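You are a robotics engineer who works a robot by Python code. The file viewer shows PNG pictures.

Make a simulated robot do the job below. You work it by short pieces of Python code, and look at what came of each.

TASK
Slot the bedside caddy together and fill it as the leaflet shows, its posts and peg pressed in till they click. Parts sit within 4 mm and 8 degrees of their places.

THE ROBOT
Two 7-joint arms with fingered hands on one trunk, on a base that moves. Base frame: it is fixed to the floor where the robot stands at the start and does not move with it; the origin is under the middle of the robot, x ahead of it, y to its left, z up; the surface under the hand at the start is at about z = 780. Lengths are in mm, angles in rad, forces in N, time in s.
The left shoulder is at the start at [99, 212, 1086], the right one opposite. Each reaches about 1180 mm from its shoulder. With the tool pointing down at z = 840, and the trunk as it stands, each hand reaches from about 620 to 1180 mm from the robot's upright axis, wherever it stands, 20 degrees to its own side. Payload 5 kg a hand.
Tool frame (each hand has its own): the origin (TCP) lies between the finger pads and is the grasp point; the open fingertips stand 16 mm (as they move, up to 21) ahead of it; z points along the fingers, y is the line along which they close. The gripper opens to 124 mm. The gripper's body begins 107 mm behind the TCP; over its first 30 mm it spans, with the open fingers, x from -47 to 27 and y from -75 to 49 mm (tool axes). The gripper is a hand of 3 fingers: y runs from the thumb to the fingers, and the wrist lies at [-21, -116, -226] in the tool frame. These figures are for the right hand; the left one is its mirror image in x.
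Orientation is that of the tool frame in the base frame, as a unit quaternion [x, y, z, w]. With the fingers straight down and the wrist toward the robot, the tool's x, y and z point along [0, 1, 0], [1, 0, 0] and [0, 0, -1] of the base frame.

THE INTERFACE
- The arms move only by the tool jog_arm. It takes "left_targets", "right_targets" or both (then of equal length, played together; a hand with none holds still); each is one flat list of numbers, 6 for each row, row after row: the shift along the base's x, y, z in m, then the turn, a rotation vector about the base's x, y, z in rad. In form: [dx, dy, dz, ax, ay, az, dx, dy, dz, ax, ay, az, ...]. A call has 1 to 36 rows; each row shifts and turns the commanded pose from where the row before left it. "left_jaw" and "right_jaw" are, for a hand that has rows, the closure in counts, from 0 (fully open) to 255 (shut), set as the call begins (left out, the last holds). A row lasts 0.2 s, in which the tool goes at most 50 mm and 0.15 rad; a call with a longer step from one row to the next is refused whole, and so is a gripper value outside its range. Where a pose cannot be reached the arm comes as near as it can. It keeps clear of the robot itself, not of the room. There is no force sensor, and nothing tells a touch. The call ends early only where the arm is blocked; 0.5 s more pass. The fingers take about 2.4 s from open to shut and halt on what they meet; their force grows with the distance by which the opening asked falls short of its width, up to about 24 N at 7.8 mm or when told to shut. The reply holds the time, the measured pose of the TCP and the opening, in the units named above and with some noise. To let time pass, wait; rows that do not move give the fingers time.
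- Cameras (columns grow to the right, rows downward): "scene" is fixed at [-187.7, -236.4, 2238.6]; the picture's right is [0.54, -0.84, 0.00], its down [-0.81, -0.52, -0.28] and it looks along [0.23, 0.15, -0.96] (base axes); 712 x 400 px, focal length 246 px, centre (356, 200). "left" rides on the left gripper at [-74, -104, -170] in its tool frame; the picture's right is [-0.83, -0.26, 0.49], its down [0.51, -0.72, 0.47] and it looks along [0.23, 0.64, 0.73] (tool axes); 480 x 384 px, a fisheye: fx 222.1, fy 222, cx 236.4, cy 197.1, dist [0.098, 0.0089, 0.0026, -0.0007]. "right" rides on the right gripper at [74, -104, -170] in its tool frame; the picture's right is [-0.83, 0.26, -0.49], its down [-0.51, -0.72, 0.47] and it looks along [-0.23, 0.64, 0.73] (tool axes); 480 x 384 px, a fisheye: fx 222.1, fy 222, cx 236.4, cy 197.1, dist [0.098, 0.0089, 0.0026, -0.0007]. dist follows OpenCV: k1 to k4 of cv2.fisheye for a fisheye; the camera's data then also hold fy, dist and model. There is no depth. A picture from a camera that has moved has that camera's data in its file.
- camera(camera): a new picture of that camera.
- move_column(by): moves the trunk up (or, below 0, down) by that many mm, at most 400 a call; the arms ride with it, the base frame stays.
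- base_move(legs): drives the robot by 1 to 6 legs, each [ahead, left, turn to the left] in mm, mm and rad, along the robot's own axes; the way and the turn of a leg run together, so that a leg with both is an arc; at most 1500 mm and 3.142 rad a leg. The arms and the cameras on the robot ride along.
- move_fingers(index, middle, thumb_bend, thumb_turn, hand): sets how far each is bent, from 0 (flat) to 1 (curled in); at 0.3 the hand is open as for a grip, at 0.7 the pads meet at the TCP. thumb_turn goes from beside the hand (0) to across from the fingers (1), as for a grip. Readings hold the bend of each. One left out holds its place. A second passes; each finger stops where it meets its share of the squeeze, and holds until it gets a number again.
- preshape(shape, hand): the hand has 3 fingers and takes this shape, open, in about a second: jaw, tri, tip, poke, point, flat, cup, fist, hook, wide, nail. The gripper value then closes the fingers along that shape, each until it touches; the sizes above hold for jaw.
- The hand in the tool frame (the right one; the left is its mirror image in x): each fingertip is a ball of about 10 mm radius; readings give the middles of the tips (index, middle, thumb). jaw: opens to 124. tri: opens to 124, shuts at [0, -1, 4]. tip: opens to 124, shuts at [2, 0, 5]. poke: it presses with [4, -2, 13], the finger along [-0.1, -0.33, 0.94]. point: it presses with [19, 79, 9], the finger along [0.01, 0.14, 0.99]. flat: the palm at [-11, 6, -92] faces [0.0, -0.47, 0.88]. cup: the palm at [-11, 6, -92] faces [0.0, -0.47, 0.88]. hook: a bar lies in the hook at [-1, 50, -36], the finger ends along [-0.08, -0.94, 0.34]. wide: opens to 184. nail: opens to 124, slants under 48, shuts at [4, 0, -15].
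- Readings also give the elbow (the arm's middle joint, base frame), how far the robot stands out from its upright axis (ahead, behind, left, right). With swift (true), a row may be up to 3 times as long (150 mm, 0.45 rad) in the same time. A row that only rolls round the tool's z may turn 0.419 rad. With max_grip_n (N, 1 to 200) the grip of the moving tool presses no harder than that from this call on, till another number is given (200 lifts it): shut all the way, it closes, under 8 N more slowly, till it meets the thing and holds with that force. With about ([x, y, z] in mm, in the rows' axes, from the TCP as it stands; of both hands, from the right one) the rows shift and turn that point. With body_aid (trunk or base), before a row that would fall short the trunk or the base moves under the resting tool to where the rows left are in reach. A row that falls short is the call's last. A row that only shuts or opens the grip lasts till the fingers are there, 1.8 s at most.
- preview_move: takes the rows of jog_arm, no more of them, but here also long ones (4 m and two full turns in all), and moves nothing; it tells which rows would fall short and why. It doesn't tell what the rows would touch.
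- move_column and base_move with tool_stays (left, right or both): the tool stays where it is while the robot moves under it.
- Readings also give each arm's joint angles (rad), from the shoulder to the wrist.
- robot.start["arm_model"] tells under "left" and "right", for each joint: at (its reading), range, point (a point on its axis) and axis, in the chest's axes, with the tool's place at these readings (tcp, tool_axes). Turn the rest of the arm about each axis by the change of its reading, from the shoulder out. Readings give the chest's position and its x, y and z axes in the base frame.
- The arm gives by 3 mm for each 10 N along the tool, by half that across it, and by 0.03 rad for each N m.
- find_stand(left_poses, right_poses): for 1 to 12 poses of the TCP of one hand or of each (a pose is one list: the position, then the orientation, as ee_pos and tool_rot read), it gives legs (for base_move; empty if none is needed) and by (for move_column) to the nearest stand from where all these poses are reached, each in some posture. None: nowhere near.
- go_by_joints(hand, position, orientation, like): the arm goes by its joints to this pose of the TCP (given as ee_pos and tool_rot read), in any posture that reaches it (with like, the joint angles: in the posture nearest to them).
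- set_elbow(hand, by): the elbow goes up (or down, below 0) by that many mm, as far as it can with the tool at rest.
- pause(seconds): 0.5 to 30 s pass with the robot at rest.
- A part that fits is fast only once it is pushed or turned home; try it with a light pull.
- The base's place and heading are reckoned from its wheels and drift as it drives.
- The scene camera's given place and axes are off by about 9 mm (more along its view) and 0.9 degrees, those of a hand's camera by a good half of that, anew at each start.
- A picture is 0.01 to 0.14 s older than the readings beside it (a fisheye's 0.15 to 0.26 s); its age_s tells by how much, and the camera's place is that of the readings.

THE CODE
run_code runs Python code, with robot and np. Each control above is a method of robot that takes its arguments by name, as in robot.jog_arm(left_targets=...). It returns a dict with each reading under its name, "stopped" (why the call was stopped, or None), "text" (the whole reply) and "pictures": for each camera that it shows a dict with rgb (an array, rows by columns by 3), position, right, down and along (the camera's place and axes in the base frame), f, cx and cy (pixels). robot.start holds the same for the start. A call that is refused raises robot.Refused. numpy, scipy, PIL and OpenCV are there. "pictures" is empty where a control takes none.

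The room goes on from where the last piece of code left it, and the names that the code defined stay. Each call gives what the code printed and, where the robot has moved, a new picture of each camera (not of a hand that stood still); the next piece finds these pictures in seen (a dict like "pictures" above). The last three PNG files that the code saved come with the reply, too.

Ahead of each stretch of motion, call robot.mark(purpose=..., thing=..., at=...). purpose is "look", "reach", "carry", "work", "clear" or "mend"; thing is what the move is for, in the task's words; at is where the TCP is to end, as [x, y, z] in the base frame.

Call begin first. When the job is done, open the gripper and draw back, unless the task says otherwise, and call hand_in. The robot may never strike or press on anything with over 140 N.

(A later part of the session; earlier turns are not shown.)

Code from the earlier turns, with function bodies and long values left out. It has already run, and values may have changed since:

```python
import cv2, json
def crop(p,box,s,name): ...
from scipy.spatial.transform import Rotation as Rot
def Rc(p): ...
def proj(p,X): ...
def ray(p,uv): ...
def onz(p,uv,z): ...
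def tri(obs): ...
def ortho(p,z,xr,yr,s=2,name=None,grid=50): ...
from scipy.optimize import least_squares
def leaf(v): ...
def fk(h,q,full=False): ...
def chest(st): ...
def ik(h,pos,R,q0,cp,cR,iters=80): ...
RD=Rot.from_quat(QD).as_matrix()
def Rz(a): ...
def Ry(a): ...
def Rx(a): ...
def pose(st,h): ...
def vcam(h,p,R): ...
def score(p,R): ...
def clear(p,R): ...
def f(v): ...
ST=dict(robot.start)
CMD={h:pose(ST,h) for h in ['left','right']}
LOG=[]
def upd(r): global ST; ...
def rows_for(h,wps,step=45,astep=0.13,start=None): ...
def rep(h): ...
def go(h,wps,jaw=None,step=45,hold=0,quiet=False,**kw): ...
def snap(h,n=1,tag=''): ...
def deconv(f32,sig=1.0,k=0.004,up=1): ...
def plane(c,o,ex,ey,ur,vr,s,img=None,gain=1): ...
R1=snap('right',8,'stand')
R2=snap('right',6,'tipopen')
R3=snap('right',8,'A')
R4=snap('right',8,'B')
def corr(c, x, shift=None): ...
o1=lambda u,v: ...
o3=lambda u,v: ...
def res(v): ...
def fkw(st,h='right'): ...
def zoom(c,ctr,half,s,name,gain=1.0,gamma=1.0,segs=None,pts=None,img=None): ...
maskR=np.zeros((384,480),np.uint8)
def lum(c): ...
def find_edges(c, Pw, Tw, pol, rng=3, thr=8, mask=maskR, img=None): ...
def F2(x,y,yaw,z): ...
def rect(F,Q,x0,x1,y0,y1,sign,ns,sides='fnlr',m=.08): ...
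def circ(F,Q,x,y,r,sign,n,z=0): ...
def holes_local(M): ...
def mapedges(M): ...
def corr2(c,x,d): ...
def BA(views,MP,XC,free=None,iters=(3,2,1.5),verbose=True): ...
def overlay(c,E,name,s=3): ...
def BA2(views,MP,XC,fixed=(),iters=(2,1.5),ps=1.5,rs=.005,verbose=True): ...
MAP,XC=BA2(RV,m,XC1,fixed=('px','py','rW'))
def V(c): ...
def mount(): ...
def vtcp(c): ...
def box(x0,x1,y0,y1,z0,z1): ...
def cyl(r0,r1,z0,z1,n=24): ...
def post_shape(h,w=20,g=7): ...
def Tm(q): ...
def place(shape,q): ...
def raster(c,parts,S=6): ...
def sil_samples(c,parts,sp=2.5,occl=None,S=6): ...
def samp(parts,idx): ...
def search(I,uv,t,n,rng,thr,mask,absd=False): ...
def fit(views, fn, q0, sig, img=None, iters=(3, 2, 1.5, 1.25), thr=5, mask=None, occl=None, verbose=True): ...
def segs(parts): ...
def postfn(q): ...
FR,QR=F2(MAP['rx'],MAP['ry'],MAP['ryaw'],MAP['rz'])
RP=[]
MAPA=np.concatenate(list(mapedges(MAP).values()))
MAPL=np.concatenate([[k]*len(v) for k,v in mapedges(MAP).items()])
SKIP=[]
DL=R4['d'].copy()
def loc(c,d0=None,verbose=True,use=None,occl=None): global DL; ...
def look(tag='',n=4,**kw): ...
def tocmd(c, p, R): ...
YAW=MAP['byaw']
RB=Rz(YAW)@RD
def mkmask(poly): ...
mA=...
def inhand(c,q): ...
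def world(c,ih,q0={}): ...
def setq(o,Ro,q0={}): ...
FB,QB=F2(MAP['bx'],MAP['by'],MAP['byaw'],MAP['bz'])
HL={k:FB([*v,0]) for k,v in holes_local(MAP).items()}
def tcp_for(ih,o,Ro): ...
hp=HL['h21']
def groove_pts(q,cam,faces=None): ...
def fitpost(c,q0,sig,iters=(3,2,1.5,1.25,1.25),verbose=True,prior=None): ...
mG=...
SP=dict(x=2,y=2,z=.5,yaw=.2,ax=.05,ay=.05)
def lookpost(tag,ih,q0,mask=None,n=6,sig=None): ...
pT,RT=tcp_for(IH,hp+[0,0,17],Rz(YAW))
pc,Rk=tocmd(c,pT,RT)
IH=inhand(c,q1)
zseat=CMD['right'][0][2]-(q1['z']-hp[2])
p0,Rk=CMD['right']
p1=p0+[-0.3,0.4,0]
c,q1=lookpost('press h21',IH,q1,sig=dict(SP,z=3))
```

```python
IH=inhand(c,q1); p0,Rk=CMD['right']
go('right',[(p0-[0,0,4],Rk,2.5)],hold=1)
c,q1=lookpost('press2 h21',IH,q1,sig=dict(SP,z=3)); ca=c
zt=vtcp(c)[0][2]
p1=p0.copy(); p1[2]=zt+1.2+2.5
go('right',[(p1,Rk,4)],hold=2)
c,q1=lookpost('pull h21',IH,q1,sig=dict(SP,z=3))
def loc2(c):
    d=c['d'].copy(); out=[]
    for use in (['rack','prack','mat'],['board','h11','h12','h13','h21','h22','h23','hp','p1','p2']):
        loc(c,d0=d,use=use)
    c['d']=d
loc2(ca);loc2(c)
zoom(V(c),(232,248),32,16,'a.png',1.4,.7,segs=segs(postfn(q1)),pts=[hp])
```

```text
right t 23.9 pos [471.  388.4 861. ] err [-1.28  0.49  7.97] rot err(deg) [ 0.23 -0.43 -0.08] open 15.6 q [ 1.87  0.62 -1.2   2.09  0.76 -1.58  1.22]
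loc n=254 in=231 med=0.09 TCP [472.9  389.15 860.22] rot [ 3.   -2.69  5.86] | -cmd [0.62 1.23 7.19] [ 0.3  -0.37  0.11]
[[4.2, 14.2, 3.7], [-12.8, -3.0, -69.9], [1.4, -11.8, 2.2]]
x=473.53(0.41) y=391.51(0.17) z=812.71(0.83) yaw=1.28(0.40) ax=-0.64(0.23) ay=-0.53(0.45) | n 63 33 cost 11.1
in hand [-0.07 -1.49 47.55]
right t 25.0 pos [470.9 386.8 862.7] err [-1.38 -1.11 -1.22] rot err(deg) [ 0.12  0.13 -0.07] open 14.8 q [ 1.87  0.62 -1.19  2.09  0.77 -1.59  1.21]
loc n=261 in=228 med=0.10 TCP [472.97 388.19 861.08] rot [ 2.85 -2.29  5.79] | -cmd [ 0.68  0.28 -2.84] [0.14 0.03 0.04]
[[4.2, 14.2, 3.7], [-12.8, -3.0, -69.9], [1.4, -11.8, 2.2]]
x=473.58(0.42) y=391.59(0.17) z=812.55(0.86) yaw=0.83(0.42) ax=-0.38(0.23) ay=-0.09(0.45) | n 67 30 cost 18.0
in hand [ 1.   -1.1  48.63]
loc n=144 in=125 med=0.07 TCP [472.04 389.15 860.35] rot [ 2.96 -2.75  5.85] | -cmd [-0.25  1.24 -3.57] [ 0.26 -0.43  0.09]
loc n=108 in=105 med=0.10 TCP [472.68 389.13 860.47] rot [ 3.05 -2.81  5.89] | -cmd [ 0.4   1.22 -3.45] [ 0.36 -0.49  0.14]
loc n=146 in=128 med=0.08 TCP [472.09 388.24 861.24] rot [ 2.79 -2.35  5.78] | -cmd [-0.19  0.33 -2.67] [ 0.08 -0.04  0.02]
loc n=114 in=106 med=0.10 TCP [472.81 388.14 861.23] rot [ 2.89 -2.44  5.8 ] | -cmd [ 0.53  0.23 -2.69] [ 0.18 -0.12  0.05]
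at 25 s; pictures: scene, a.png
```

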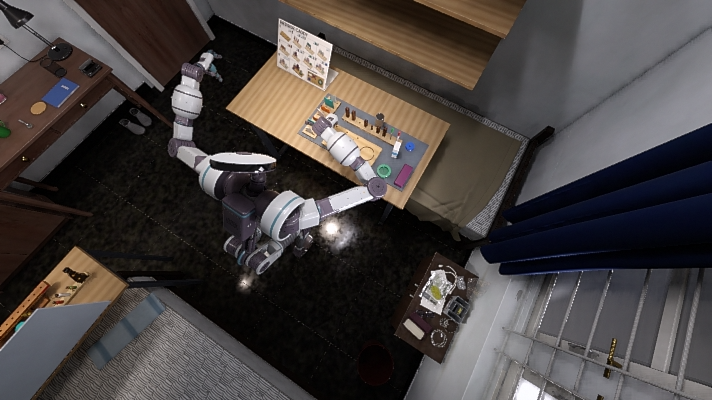

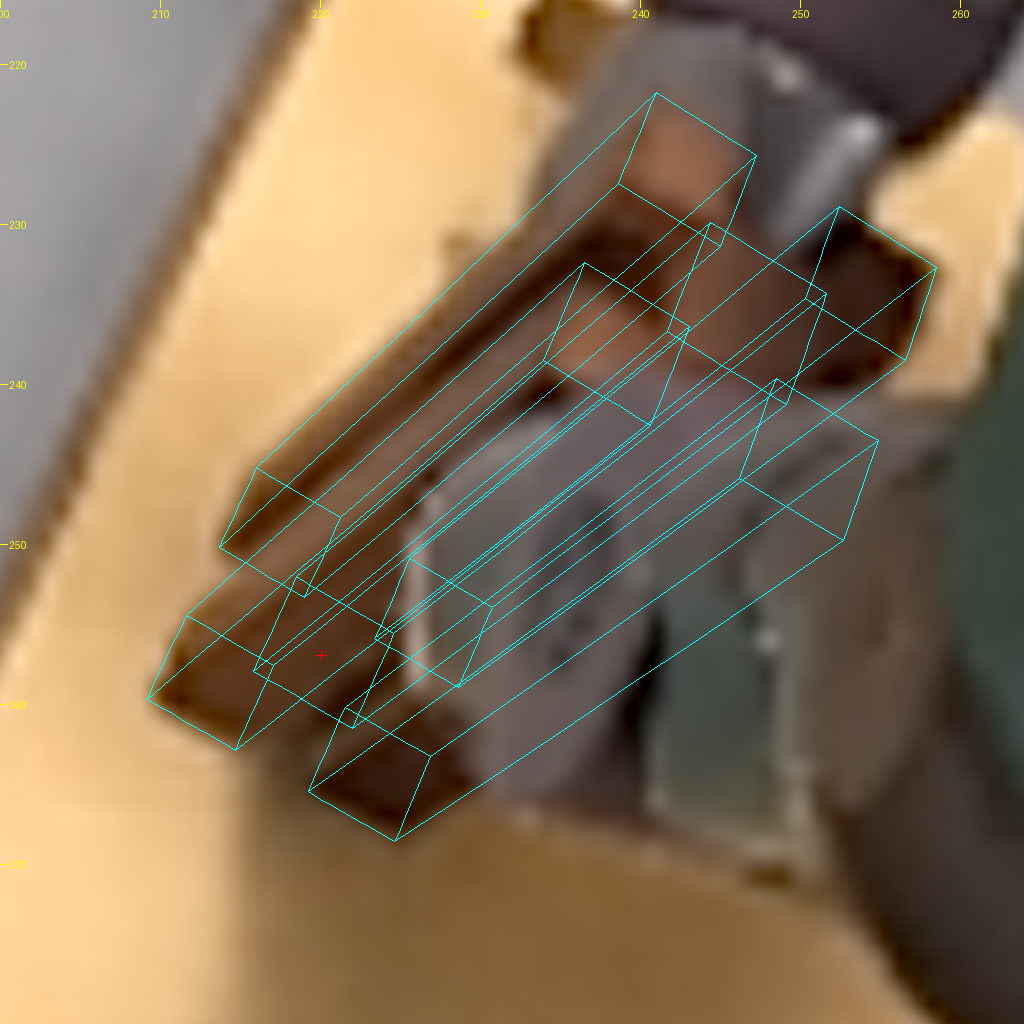

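```python
BOARD=['board','h11','h12','h13','h21','h22','h23','hp','p1','p2']; REST=['rack','prack','mat']
byt=lambda t:[c for c in LOG if c['tag']==t][-1]
for t in ('hover h21','low h21'): loc2(byt(t))
OFFS=[]
def note_off(c):
    p,R=vtcp(c); OFFS.append((p,R,p-c['cmd'][0],Rot.from_matrix(R@c['cmd'][1].T).as_rotvec()))
for t in ('at s1','half h21','low h21','hover h21'): note_off(byt(t))
def pred(p,R):
    p=np.array(p,float)
    w=np.array([1/(30+np.linalg.norm(p-o[0])+200*Rot.from_matrix(R@o[1].T).magnitude())**3 for o in OFFS]); w/=w.sum()
    return p-w@np.array([o[2] for o in OFFS]), Rot.from_rotvec(-(w@np.array([o[3] for o in OFFS]))).as_matrix()@R
def release(jaw=168,hold=2): go('right',[],jaw=jaw,hold=hold,quiet=True)
def reach(tgt,R,zup,thing,jaw=None,tag='',hover=30,mask=None,first=None):
    tgt=np.array(tgt,float); robot.mark(purpose='reach',thing=thing,at=list(map(float,tgt)))
    p0,Rk=CMD['right']; pc,Rc_=pred(tgt,R); up=p0.copy(); up[2]=max(zup,p0[2]); ov=pc.copy(); ov[2]=max(zup,pc[2]+hover)
    w=([(p0+[0,0,first],None,20)] if first else [])+([(up,None,30)] if up[2]>p0[2]+(first or 0)+1 else [])+[(ov+(up-ov)*[.08,.08,0],Rc_),(pc+[0,0,hover],Rc_,25),(pc,Rc_,15)]
    go('right',w,jaw=jaw,hold=2)
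    c=snap('right',4,tag); c['cmd']=CMD['right']; c['mask']=maskR if mask is None else mask; loc(c); note_off(c); print('off target',vtcp(c)[0]-tgt); return c
robot.mark(purpose='clear',thing='short post',at=[473,388,905])
release()
q=RP[3]; tgt=np.array([q['x'],q['y']-0.7,858.5])
c=reach(tgt,RB,900,'short post',tag='at s2',mask=mA)
q=fitpost(c,dict(q,h=60),dict(x=2,y=2,yaw=.05))
zoom(V(c),(240,245),45,11,'a.png',1.3,.7,segs=segs(postfn(q)))
```

```text
loc n=206 in=169 med=0.10 TCP [471.02 391.96 891.29] rot [-0.07 -0.42 -6.85] | -cmd [-1.26  4.04 27.38] [ -2.62   2.05 -12.61]
loc n=142 in=134 med=0.09 TCP [471.74 391.67 890.67] rot [-0.04 -0.56 -6.81] | -cmd [-0.54  3.75 26.76] [ -2.58   1.91 -12.58]
loc n=164 in=130 med=0.11 TCP [471.06 390.2  878.86] rot [ 3.07 -2.61  6.4 ] | -cmd [-1.22  2.29 14.95] [ 0.36 -0.29  0.65]
loc n=133 in=125 med=0.09 TCP [472.27 390.49 880.13] rot [ 2.76 -2.5   6.48] | -cmd [-0.02  2.57 16.21] [ 0.05 -0.2   0.73]
right t 29.4 pos [641.  234.1 862.4] err [-2.3  -0.34  0.65] rot err(deg) [-0.03 -0.27  0.43] open 44.0 q [ 1.91  0.7  -1.15  1.66  0.88 -1.38  0.84]
loc n=129 in=121 med=0.08 TCP [642.01 234.46 860.21] rot [ 0.05 -0.38  1.98] | -cmd [-1.29  0.02 -1.54] [ 0.02 -0.49  0.63]
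off target [-0.98 -0.51  1.71]
x=642.87(0.14) y=236.10(0.08) yaw=1.41(0.44) | n 57 55 cost 36.1
at 29 s; pictures: scene, right, a.png
```

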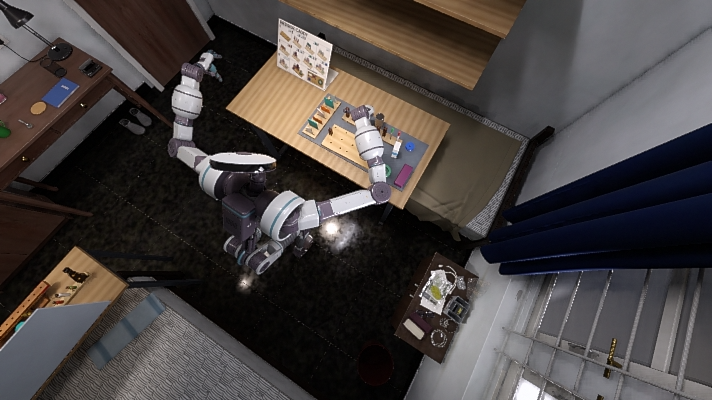

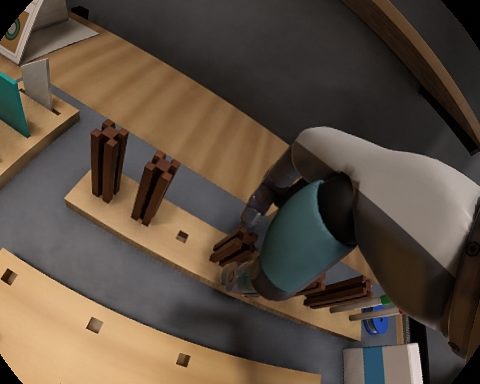

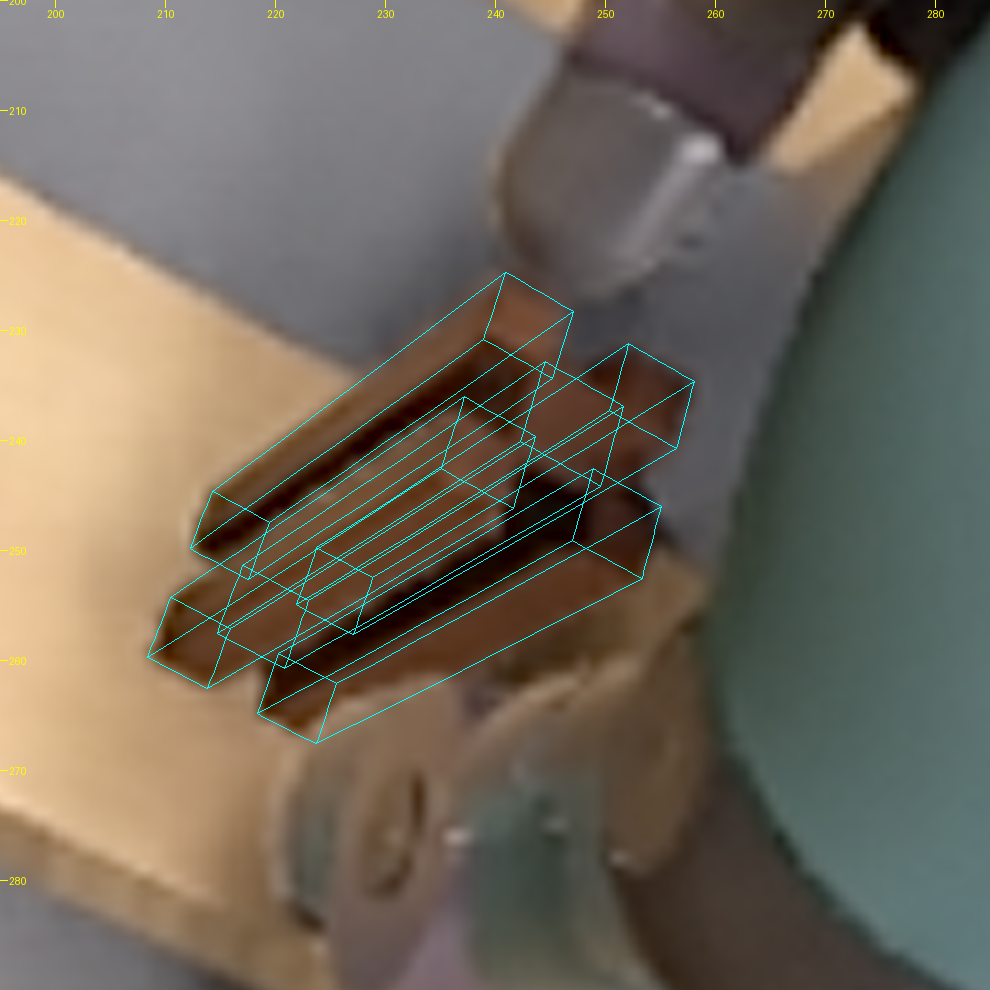

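```python
vs=[R1,R3,R4,byt('at s1'),byt('hover h21'),byt('low h21'),c]
MAP,XC=BA2(vs,MAP,XC,fixed=('px','py','rW'),iters=(1.5,))
def setmap():
    global MAPA,MAPL,FB,QB,HL,FR,QR,YAW,RB
    E=mapedges(MAP); MAPA=np.concatenate(list(E.values())); MAPL=np.concatenate([[k]*len(v) for k,v in E.items()])
    FB,QB=F2(MAP['bx'],MAP['by'],MAP['byaw'],MAP['bz']); HL={k:FB([*v,0]) for k,v in holes_local(MAP).items()}
    FR,QR=F2(MAP['rx'],MAP['ry'],MAP['ryaw'],MAP['rz']); YAW=MAP['byaw']; RB=Rz(YAW)@RD
setmap(); print(mount()[0],HL)
OFFS=[]
for k in vs[3:]: note_off(k)
for k in [R2]+[x for x in LOG if x['tag'] in('hover s1','grip s1','half h21','pull h21')]: loc(k,verbose=False)
note_off(byt('half h21'))
for i,j in enumerate([0,1,2,3,5,6]):
    p=FR([-30,-30-47*j,0]); RP[i].update(x=p[0],y=p[1],z=p[2],h=90 if i in(0,1,5) else 60,yaw=MAP['ryaw'])
q=fitpost(c,RP[3],dict(x=2,y=2,yaw=.05)); print(RP[3]['x'],RP[3]['y'],vtcp(c)[0])
k=byt('low h21'); qk=fitpost(k,dict(q,x=HL['h21'][0],y=HL['h21'][1]+1,z=HL['h21'][2]+18.2,yaw=YAW),SP); IHP=inhand(k,qk); print(IHP)
```

```text
XC [ 0.22  0.33 -0.06] [-0.89 -1.16  2.51] sd [0.14 0.14 0.18] [0.86 1.22 2.67]
{'bx': 547.4, 'by': 413.3, 'byaw': 0.027, 'bz': 813.5, 'bH': 170.2, 'bW': 360.1, 'hx': -17.1, 'hy': -20.0, 'px': 58.0, 'py': 82.0, 'hs': 10.6, 'gx': -130.1, 'gy': -52.3, 'p1x': -133.1, 'p1y': -125.1, 'p2x': -133.1, 'p2y': -175.3, 'pr': 5.4, 'rx': 667.7, 'ry': 406.9, 'ryaw': 0.0275, 'rz': 809.2, 'rH': 60.3, 'rW': 450.0, 'kx': 710.4, 'ky': 477.8, 'kyaw': 0.0282, 'kH': 329.7, 'kW': 100.0, 'mx': 737.8, 'my': 609.0, 'myaw': 0.027, 'mz': 789.7, 'mH': 381.2, 'mW': 801.1}
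stand 379 med 0.11 [ 0.   -0.06  0.19] [-0.36 -0.29  0.56]
A 355 med 0.073 [-0.05  0.1  -0.8 ] [-3.11  2.21  4.03]
B 248 med 0.075 [0.03 0.16 0.15] [ 1.41 -0.63 -1.15]
at s1 204 med 0.07 [0.04 0.03 0.17] [ 1.02 -0.04 -1.45]
hover h21 328 med 0.085 [ 0.15 -0.07  0.19] [-0.46 -0.71 -0.08]
low h21 269 med 0.064 [ 0.02 -0.13  0.1 ] [ 0.31 -0.79 -0.8 ]
at s2 122 med 0.073 [ 0.   -0.01  0.13] [ 1.22  0.28 -1.12]
[  74.45 -101.73 -168.55] {'h11': array([530.81, 392.86, 813.49]), 'h12': array([533.02, 310.89, 813.49]), 'h13': array([535.24, 228.92, 813.49]), 'h21': array([472.83, 391.3 , 813.49]), 'h22': array([475.04, 309.33, 813.49]), 'h23': array([477.26, 227.36, 813.49]), 'hp': array([418.74, 357.53, 813.49])}
x=642.35(0.14) y=235.22(0.08) yaw=1.42(0.45) | n 57 55 cost 35.7
642.4231260375186 235.15380120171275 [641.49 233.57 861.34]
x=473.07(0.27) y=392.39(0.12) z=831.71(0.44) yaw=1.79(0.44) ax=-0.06(0.20) ay=-0.02(0.38) | n 59 33 cost 17.4
(array([ 0.03, -0.84, 49.14]), array([[-0.08,  1.  ,  0.05],
       [ 1.  ,  0.08,  0.04],
       [ 0.04,  0.05, -1.  ]]))
at 29 s; pictures: none, as the robot has not moved
```

```python
def grip_post(c,q):
    go('right',[],jaw=255,hold=3,quiet=True); print('opening',ST['right_opening'],ST['right_fingertips'])
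    return vtcp(c)[0][2]-q['z']
def carry_post(L,q,hp,tag,via,up=40,hov=20):
    ih=(np.array([1.8,1.3,0])-IHP[1][:,2]*(L-3.)+[0,0,3.],IHP[1])
    pT,RT=tcp_for(ih,hp+[0,0,hov],Rz(YAW)); robot.mark(purpose='carry',thing=tag,at=list(map(float,pT-[0,0,hov])))
    p0,_=CMD['right']; pc,Rk=pred(pT,RT); d=pc-p0; d[2]=0; d/=np.linalg.norm(d)
    top=pc-d*10; top[2]=max(pc[2]+8,p0[2]+up)
    go('right',[(p0+[0,0,16],None,8),(p0+[0,0,up],None,28)]+[(p0+v,None) for v in via]+[(top,Rk),(pc,Rk,12)],hold=2)
    c=snap('right',6,'hover '+tag); c['cmd']=CMD['right']; c['mask']=mG; loc(c); note_off(c); print(ST['right_fingertips'])
    q1=fitpost(c,world(c,ih,q),dict(SP,x=3,y=3),iters=(4,3,2,1.5,1.25,1.25)); print('in hand',inhand(c,q1)[0],'hole',hp)
    zoom(V(c),(228,252),36,14,'a.png',1.4,.7,segs=segs(postfn(q1)),pts=[hp]); return c,q1
L=grip_post(c,q); hp=HL['h22']
c,q1=carry_post(L,q,hp,'short post',[])
```

```text
opening 16.8 [[3.1, 14.7, 3.9], [-12.3, -3.7, -68.4], [0.2, -14.6, 2.1]]
right t 34.1 pos [471.5 309.2 887.7] err [-3.09  2.63  1.85] rot err(deg) [ 0.03 -0.01  0.26] open 15.1 q [ 1.88  0.78 -1.13  2.13  0.87 -1.53  1.12]
loc n=216 in=139 med=0.16 TCP [473.3  308.49 887.88] rot [ 2.68 -2.37  6.09] | -cmd [-1.29  1.92  2.02] [-0.04 -0.12  0.19]
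[[5.0, 11.5, 3.9], [-11.8, -1.9, -70.9], [0.7, -12.8, 3.0]]
x=473.13(0.25) y=314.43(0.12) z=835.78(0.43) yaw=12.53(0.56) ax=4.56(0.24) ay=1.96(0.42) | n 63 54 cost 40.3
in hand [ 3.61 -1.82 52.27] hole [475.04 309.33 813.49]
at 34 s; pictures: scene, right, a.png
```

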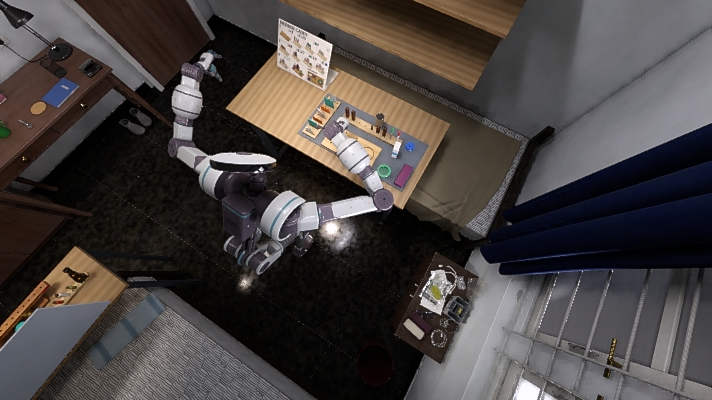

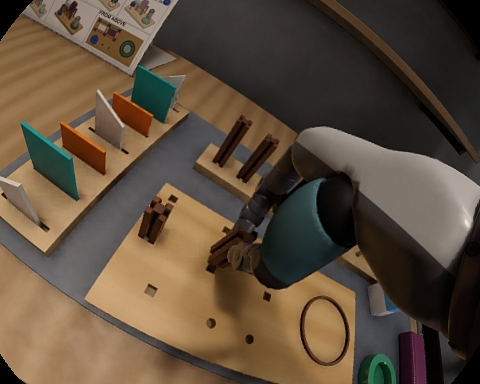

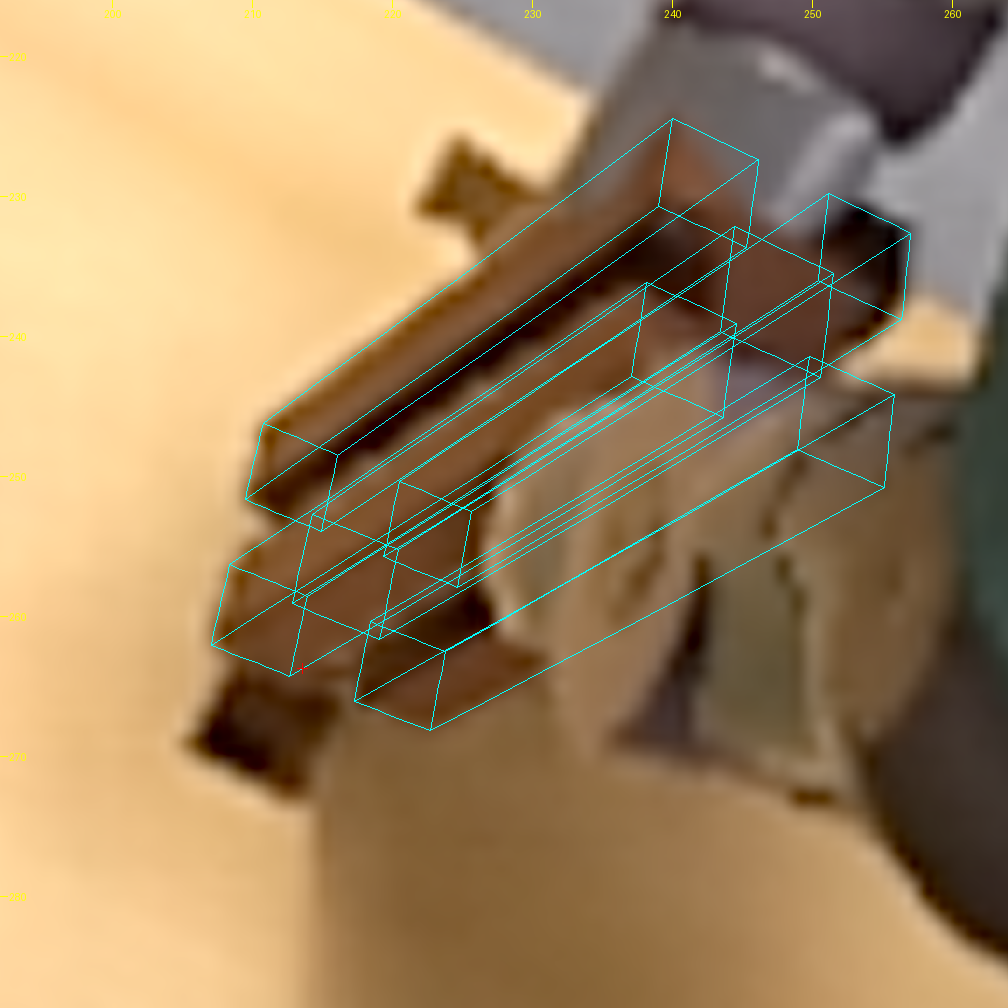

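```python
loc2(c)
overlay(V(c),MAPA,'a.png')
```

```text
loc n=158 in=127 med=0.08 TCP [473.14 308.64 887.13] rot [ 2.75 -2.43  6.06] | -cmd [-1.45  2.08  1.28] [ 0.04 -0.17  0.16]
loc n=151 in=133 med=0.09 TCP [480.14 307.21 887.25] rot [ 2.71 -2.46  4.52] | -cmd [5.55 0.65 1.4 ] [ 0.03 -0.16 -1.39]
at 34 s; pictures: a.png
```

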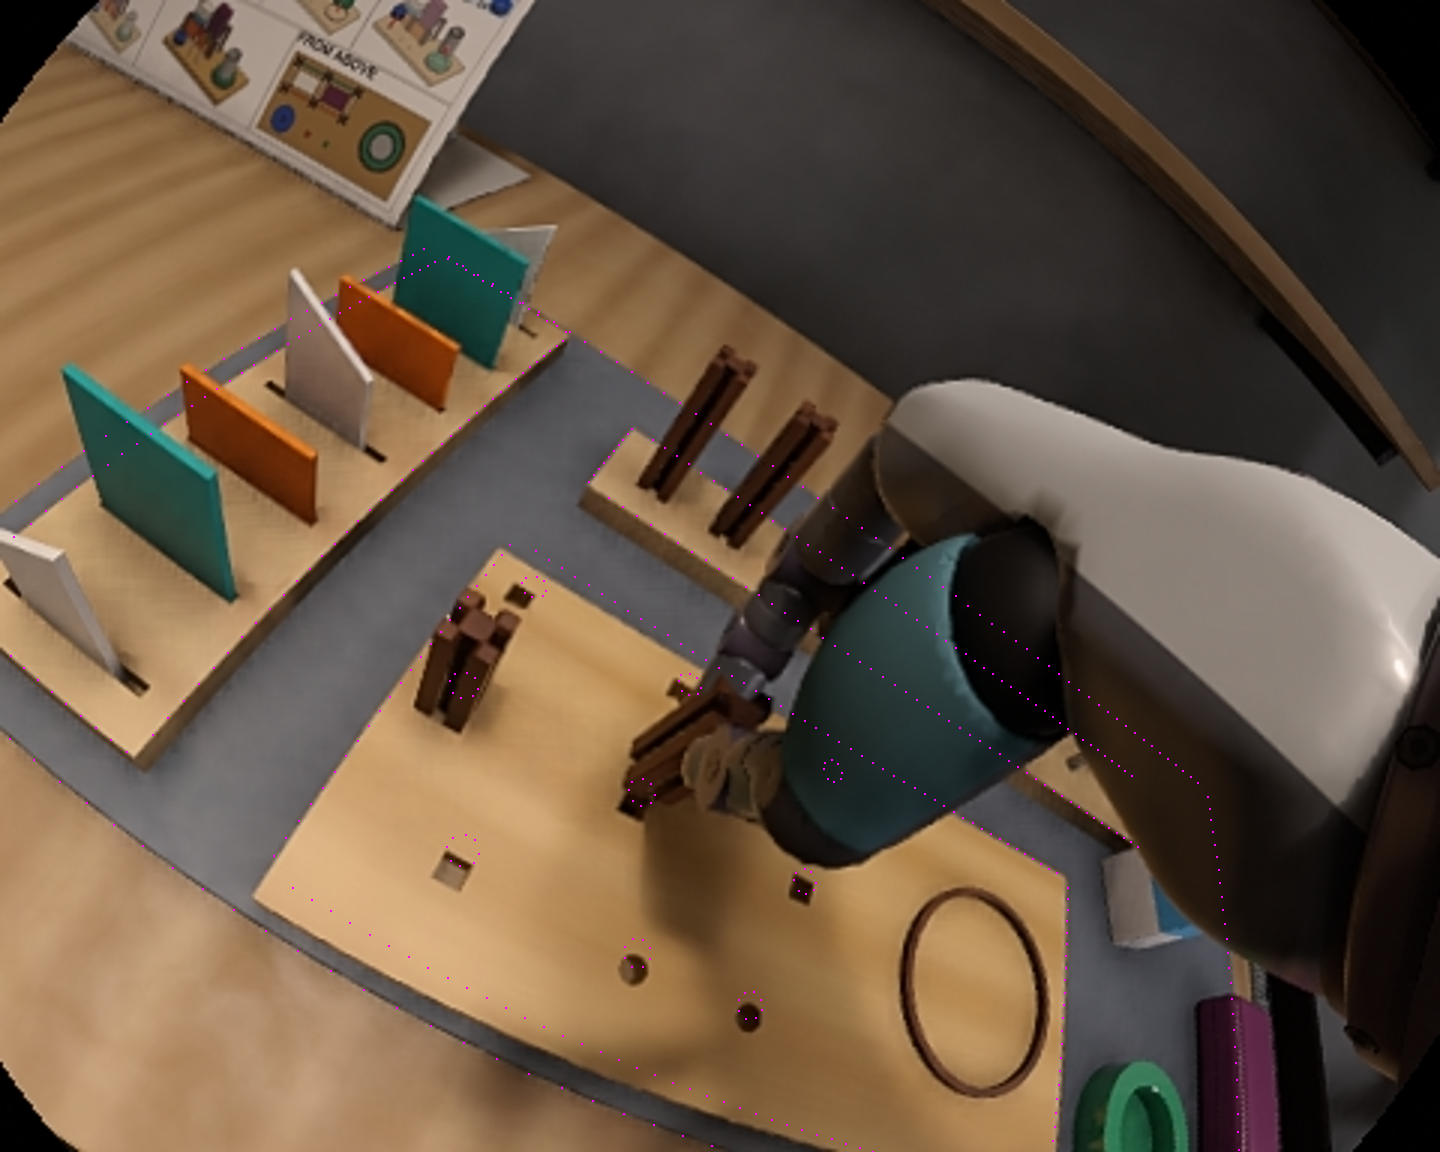

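```python
MAP0=dict(MAP)
def locb(c,verbose=True,occl=None,iters=(7,5,3,2,1.5,1.25),update=True):
    # camera pose and board pose (x,y,yaw) together
    global DL
    isb=np.isin(MAPL,BOARD); best=None; o=np.array([MAP['bx'],MAP['by'],MAP['bz']]); ctr=FB([-85,-180,0])
    def mv(A,b,sel):
        A=A.copy(); Q=Rz(b[2]); A[sel,:3]=(A[sel,:3]-ctr)@Q.T+ctr+[b[0],b[1],0]; return A
    for d0,its in ((DL,iters[1:]),(np.zeros(6),iters),(DL,iters[2:])):
      x=np.r_[d0,0,0,0]
      for rg in its:
        v=corr2(c,XC,x[:6]); A=mv(MAPA,x[6:],isb); ok,uv,n=find_edges(v,A[:,:3],A[:,3:6],A[:,6:],rng=rg,mask=c.get('mask',maskR)); ok&=~np.isin(MAPL,SKIP)
        if occl is not None:
            oc=cv2.dilate(raster(v,occl,2),np.ones((7,7),np.uint8)); w=np.clip((proj(v,A[:,:3])*2+.5).astype(int),0,[959,767]); ok&=oc[w[:,1],w[:,0]]==0
        Pw=MAPA[ok,:3];uv=uv[ok];n=n[ok]; sb=isb[ok]; s=.2*max(1,rg-.5)
        ef=lambda x:((proj(corr2(c,XC,x[:6]),mv(Pw,x[6:],sb))-uv)*n).sum(1)
        def res(x):
            r=ef(x)/s; return np.r_[np.sign(r)*np.sqrt(np.log1p(r*r)),x[:3]/.006,x[3:6]/2.5,x[6:8]/5,x[8]/.02]
        r=least_squares(res,x,x_scale=[.003]*3+[1]*5+[.003],max_nfev=30); x=r.x
      e=np.abs(ef(x)); sc=(e<.3).sum()
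      if best is None or sc>best[0]: best=(sc,x,e,sb,r)
    sc,x,e,sb,r=best; c['d']=x[:6].copy(); DL=c['d'].copy(); p,R=vtcp(c); sd=np.sqrt(np.diag(np.linalg.inv(r.jac.T@r.jac)))
    if verbose: print(f"loc board {(e[sb]<.3).sum()}/{sb.sum()} rest {(e[~sb]<.3).sum()}/{(~sb).sum()} TCP",p,'rot',np.degrees(Rot.from_matrix(R@RD.T).as_rotvec()),'| -cmd',p-c['cmd'][0],'| board moved',x[6:8],round(np.degrees(x[8]),2),'sd',sd[6:8])
    if update:
        o2=Rz(x[8])@(o-ctr)+ctr+[x[6],x[7],0]; MAP.update(bx=o2[0],by=o2[1],byaw=MAP['byaw']+x[8]); setmap(); c['board']=(MAP['bx'],MAP['by'],MAP['byaw'])
    return x[6:]
locb(c); locb(c); print(HL)
k=byt('at s2'); dsave=k['d'].copy(); locb(k,update=False); overlay(V(k),MAPA,'a.png',2)
```

```text
loc board 132/150 rest 127/158 TCP [473.19 308.62 887.24] rot [ 2.74 -2.41  6.07] | -cmd [-1.4   2.05  1.38] | board moved [-4.89  1.09] 1.57 sd [0.11 0.08]
loc board 133/151 rest 127/158 TCP [473.19 308.62 887.24] rot [ 2.74 -2.41  6.07] | -cmd [-1.4   2.05  1.38] | board moved [-0. -0.] 0.0 sd [0.11 0.08]
{'h11': array([521.47, 395.63, 813.49]), 'h12': array([525.92, 313.75, 813.49]), 'h13': array([530.38, 231.87, 813.49]), 'h21': array([463.56, 392.48, 813.49]), 'h22': array([468.01, 310.6 , 813.49]), 'h23': array([472.46, 228.72, 813.49]), 'hp': array([410.41, 357.24, 813.49])}
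loc board 72/72 rest 116/122 TCP [641.45 233.29 861.71] rot [ 0.04 -0.16  1.87] | -cmd [-1.85 -1.15 -0.04] | board moved [ 0.07 -0.04] 0.03 sd [0.06 0.15]
at 34 s; pictures: a.png
```

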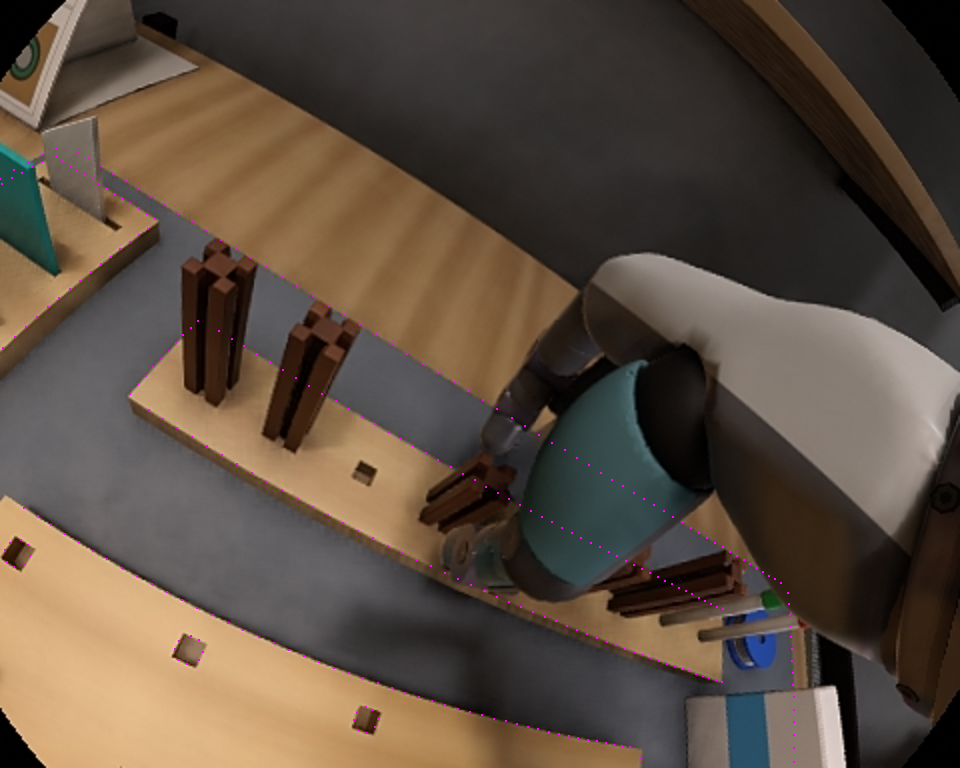

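```python
q1=fitpost(c,q1,SP); IH=inhand(c,q1)
def align_post(c,q1,hn,hov=17,step=10):
    ih=inhand(c,q1); pT,RT=tcp_for(ih,HL[hn]+[0,0,hov],Rz(YAW))
    go('right',[tocmd(c,pT,RT)],step=step,hold=2)
    return lookp('low '+hn,ih,q1,hn)
def lookp(tag,ih,q0,hn,sig=None,n=6,pic=True,mask=None):
    c=snap('right',n,tag); c['cmd']=CMD['right']; c['mask']=mG if mask is None else mask; locb(c,iters=(4,3,2,1.5,1.25))
    q=fitpost(c,world(c,ih,q0),sig or SP); print('  tips',ST['right_fingertips'][0],ST['right_fingertips'][2],'in hand',inhand(c,q)[0],'| post-hole',np.array([q['x'],q['y'],q['z']])-HL[hn],'yaw',round(np.degrees(q['yaw']-YAW),2))
    if pic: zoom(V(c),(228,252),36,14,'a.png',1.4,.7,segs=segs(postfn(q)),pts=[HL[hn]])
    return c,q
c,q1=align_post(c,q1,'h22')
```

```text
x=472.84(0.25) y=314.72(0.12) z=835.58(0.43) yaw=12.51(0.56) ax=4.66(0.25) ay=1.94(0.43) | n 63 53 cost 37.2
right t 35.1 pos [466.  308.6 881.6] err [-1.71  1.68  0.53] rot err(deg) [ 0.32 -0.04  0.38] open 15.4 q [ 1.91  0.73 -1.19  2.15  0.76 -1.71  1.27]
loc board 149/159 rest 131/176 TCP [466.56 308.23 881.6 ] rot [-1.97 -3.98 -2.99] | -cmd [-1.15  1.31  0.53] | board moved [0.04 0.08] -0.01 sd [0.07 0.07]
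x=467.99(0.27) y=310.72(0.19) z=829.54(0.43) yaw=0.20(0.55) ax=0.42(0.28) ay=0.40(0.38) | n 64 47 cost 33.8
  tips [5.1, 11.4, 3.1] [1.1, -12.7, 1.6] in hand [ 4.26 -2.36 51.91] | post-hole [-0.07  0.04 16.05] yaw -2.9
at 35 s; pictures: scene, right, a.png
```

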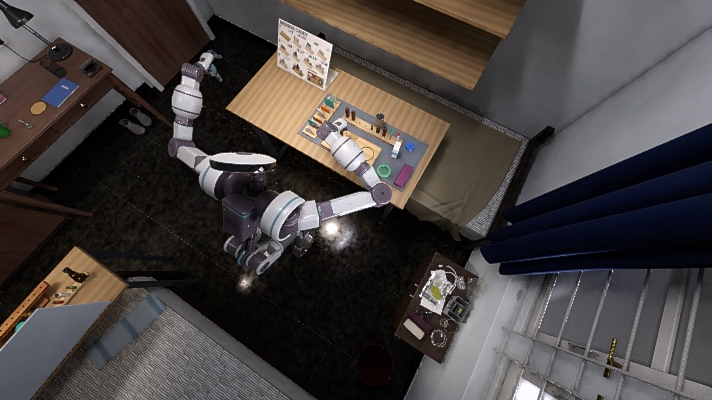

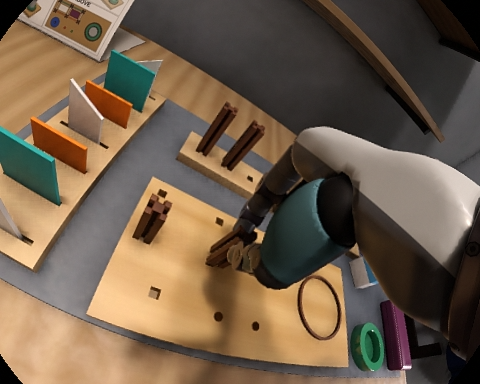

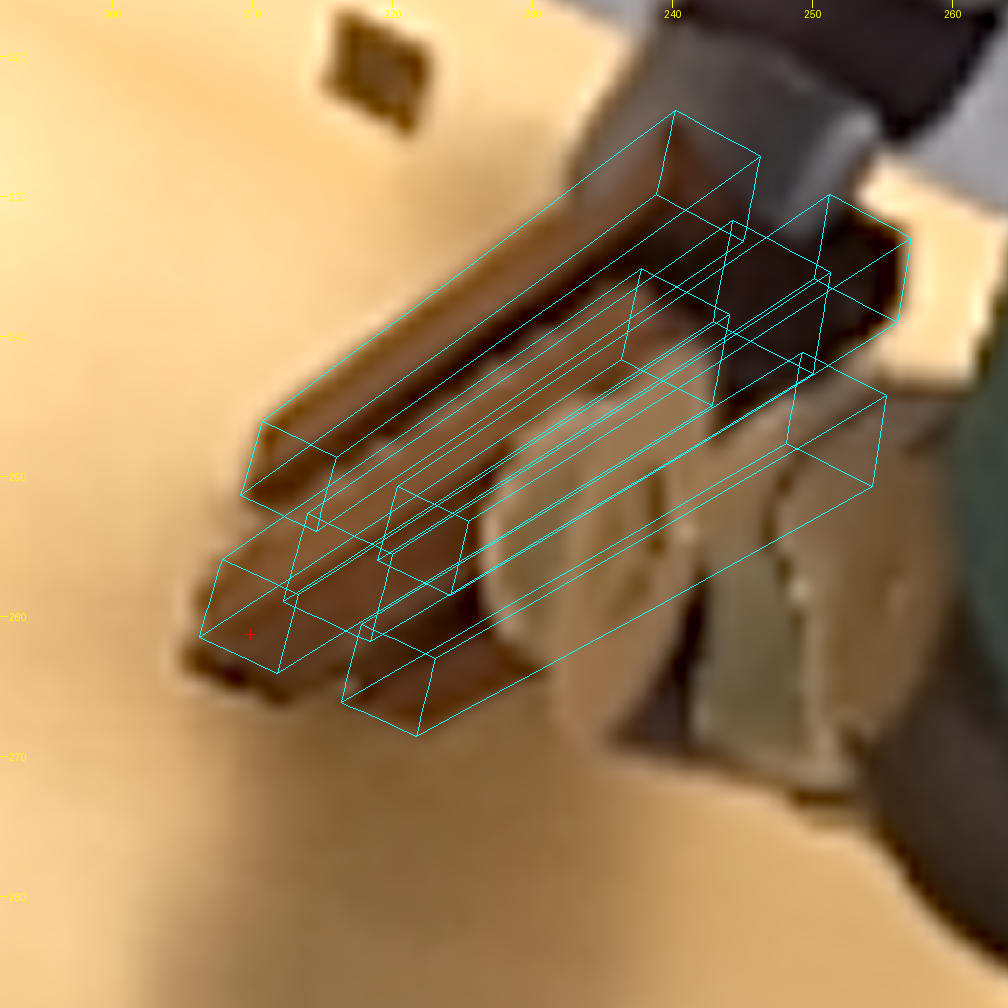

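```python
def insert_post(c,q1,hn,thing,press=9,pull=3.5,mask=None,lookf=None):
    lookf=lookf or lookp
    ih=inhand(c,q1); h=q1['z']-HL[hn][2]
    pT,RT=tcp_for(ih,HL[hn]+[0,0,h-1],Rz(YAW)); pc,Rk=tocmd(c,pT,RT)
    robot.mark(purpose='work',thing=thing,at=list(map(float,pT-[0,0,h-1])))
    go('right',[(pc,Rk),(pc-[0,-0.3,h-1-6.5],Rk,2.6)],hold=1,quiet=True)
    c,q=lookf('half '+hn,ih,q1,hn,mask=mask); ih2=inhand(c,q); off=np.array([q['x'],q['y'],q['z']])-HL[hn]
    if off[2]>8.3 or np.linalg.norm(ih2[0]-ih[0])>1.8 or np.hypot(*off[:2])>1.3: print('NOT ENTERED?'); return c,q,False
    return press_post(c,q,hn,press,pull,mask,lookf)
def press_post(c,q,hn,press=9,pull=3.5,mask=None,lookf=None):
    lookf=lookf or lookp
    ih=inhand(c,q); off=np.array([q['x'],q['y'],q['z']])-HL[hn]; p0,Rk=CMD['right']; free=vtcp(c)[0][2]-p0[2]
    p1=p0-[off[0]*.7,off[1]*.7,off[2]+press+1]
    go('right',[(p1,Rk,3)],hold=1,quiet=True)
    c,qa=lookf('press '+hn,ih,q,hn,sig=dict(SP,z=3),mask=mask); zt=vtcp(c)[0][2]; print('  pressed, arm gives',round(zt-free-p1[2],1))
    p2=p1.copy(); p2[2]=zt-free+pull
    go('right',[(p2,Rk,4.5)],hold=1,quiet=True)
    c,qb=lookf('pull '+hn,inhand(c,qa),qa,hn,sig=dict(SP,z=3),mask=mask); z2=vtcp(c)[0][2]; print('  pulled, TCP rose',round(z2-zt,1),'arm gives',round(z2-free-p2[2],1),'post rose',round(qb['z']-qa['z'],1))
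    c['rest']=p2-[0,0,pull+0.7]
    return c,qb,True
c,q1,ok=insert_post(c,q1,'h22','short post')
```

```text
loc board 141/158 rest 114/138 TCP [468.   307.05 871.83] rot [-2.67 -4.4  -0.42] | -cmd [ 0.47 -0.42  0.31] | board moved [ 0.05 -0.08] -0.01 sd [0.09 0.08]
x=469.52(0.24) y=309.61(0.17) z=819.77(0.42) yaw=4.19(0.56) ax=0.33(0.26) ay=0.01(0.37) | n 65 54 cost 37.7
  tips [4.0, 11.9, 3.2] [1.1, -12.7, 1.6] in hand [ 4.98 -2.5  51.85] | post-hole [ 1.39 -0.98  6.28] yaw 1.1
NOT ENTERED?
at 37 s; pictures: scene, right, a.png
```

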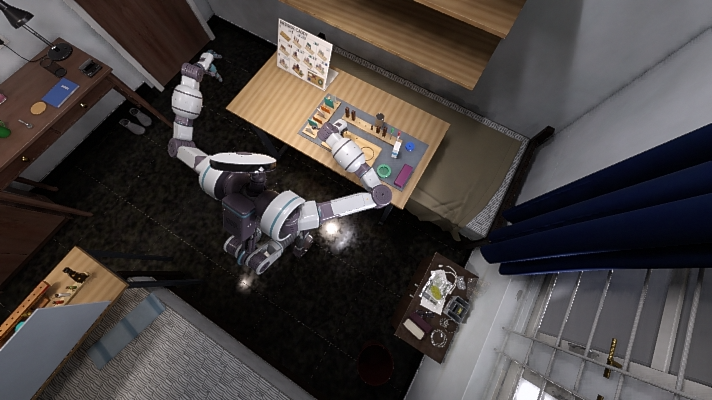

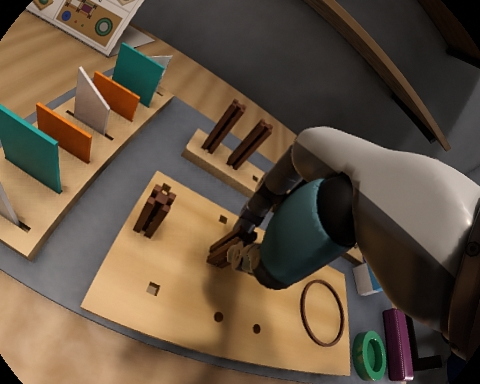

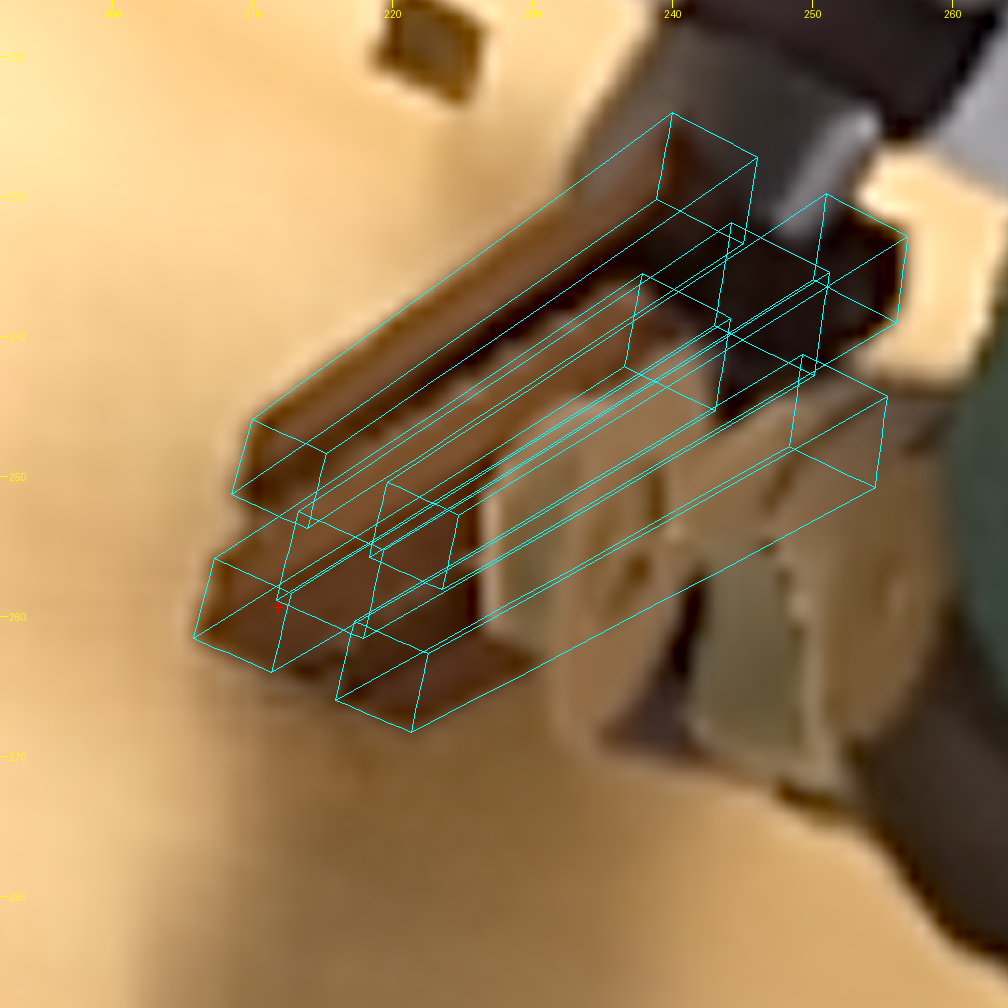

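```python
off=np.array([q1['x'],q1['y'],q1['z']])-HL['h22']
p0,Rk=CMD['right']; go('right',[(p0-[off[0],off[1],3],Rk,2)],hold=1,quiet=True)
c,q1=lookp('half2 h22',inhand(c,q1),q1,'h22')
if q1['z']-HL['h22'][2]<4.5: c,q1,ok=press_post(c,q1,'h22')
```

```text
loc board 135/152 rest 105/141 TCP [466.65 307.76 869.21] rot [-2.67 -4.49 -0.44] | -cmd [ 0.51 -0.69  0.68] | board moved [0.07 0.04] 0.03 sd [0.09 0.08]
x=468.73(0.24) y=310.13(0.17) z=817.03(0.43) yaw=-1.73(0.51) ax=-0.27(0.25) ay=-2.11(0.35) | n 65 41 cost 20.7
  tips [2.9, 14.0, 4.8] [4.0, -14.2, 3.0] in hand [ 4.79 -2.03 52.01] | post-hole [ 0.56 -0.5   3.54] yaw -4.85
loc board 140/149 rest 113/135 TCP [466.03 308.71 863.15] rot [-2.57 -4.91 -0.58] | -cmd [ 0.28 -0.09  8.17] | board moved [ 0.05 -0.05] 0.07 sd [0.08 0.08]
x=469.05(0.43) y=310.00(0.27) z=812.22(0.81) yaw=-1.65(0.50) ax=-0.32(0.34) ay=0.35(0.49) | n 69 38 cost 27.0
  tips [2.9, 14.8, 6.1] [3.8, -12.1, 2.1] in hand [ 3.59 -1.37 50.89] | post-hole [ 0.93 -0.59 -1.27] yaw -4.84
  pressed, arm gives 7.5
loc board 136/150 rest 110/137 TCP [466.7  308.77 864.12] rot [-2.76 -4.44 -0.58] | -cmd [ 0.96 -0.03 -1.84] | board moved [-0.11 -0.05] 0.02 sd [0.09 0.08]
x=469.09(0.41) y=309.84(0.28) z=811.76(0.80) yaw=-1.34(0.50) ax=0.02(0.32) ay=0.56(0.48) | n 70 45 cost 29.9
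  tips [5.5, 14.1, 4.5] [3.6, -12.4, 3.6] in hand [ 3.59 -1.69 52.27] | post-hole [ 1.11 -0.71 -1.73] yaw -4.55
  pulled, TCP rose 1.0 arm gives -2.5 post rose -0.5
at 40 s; pictures: scene, right, a.png
```

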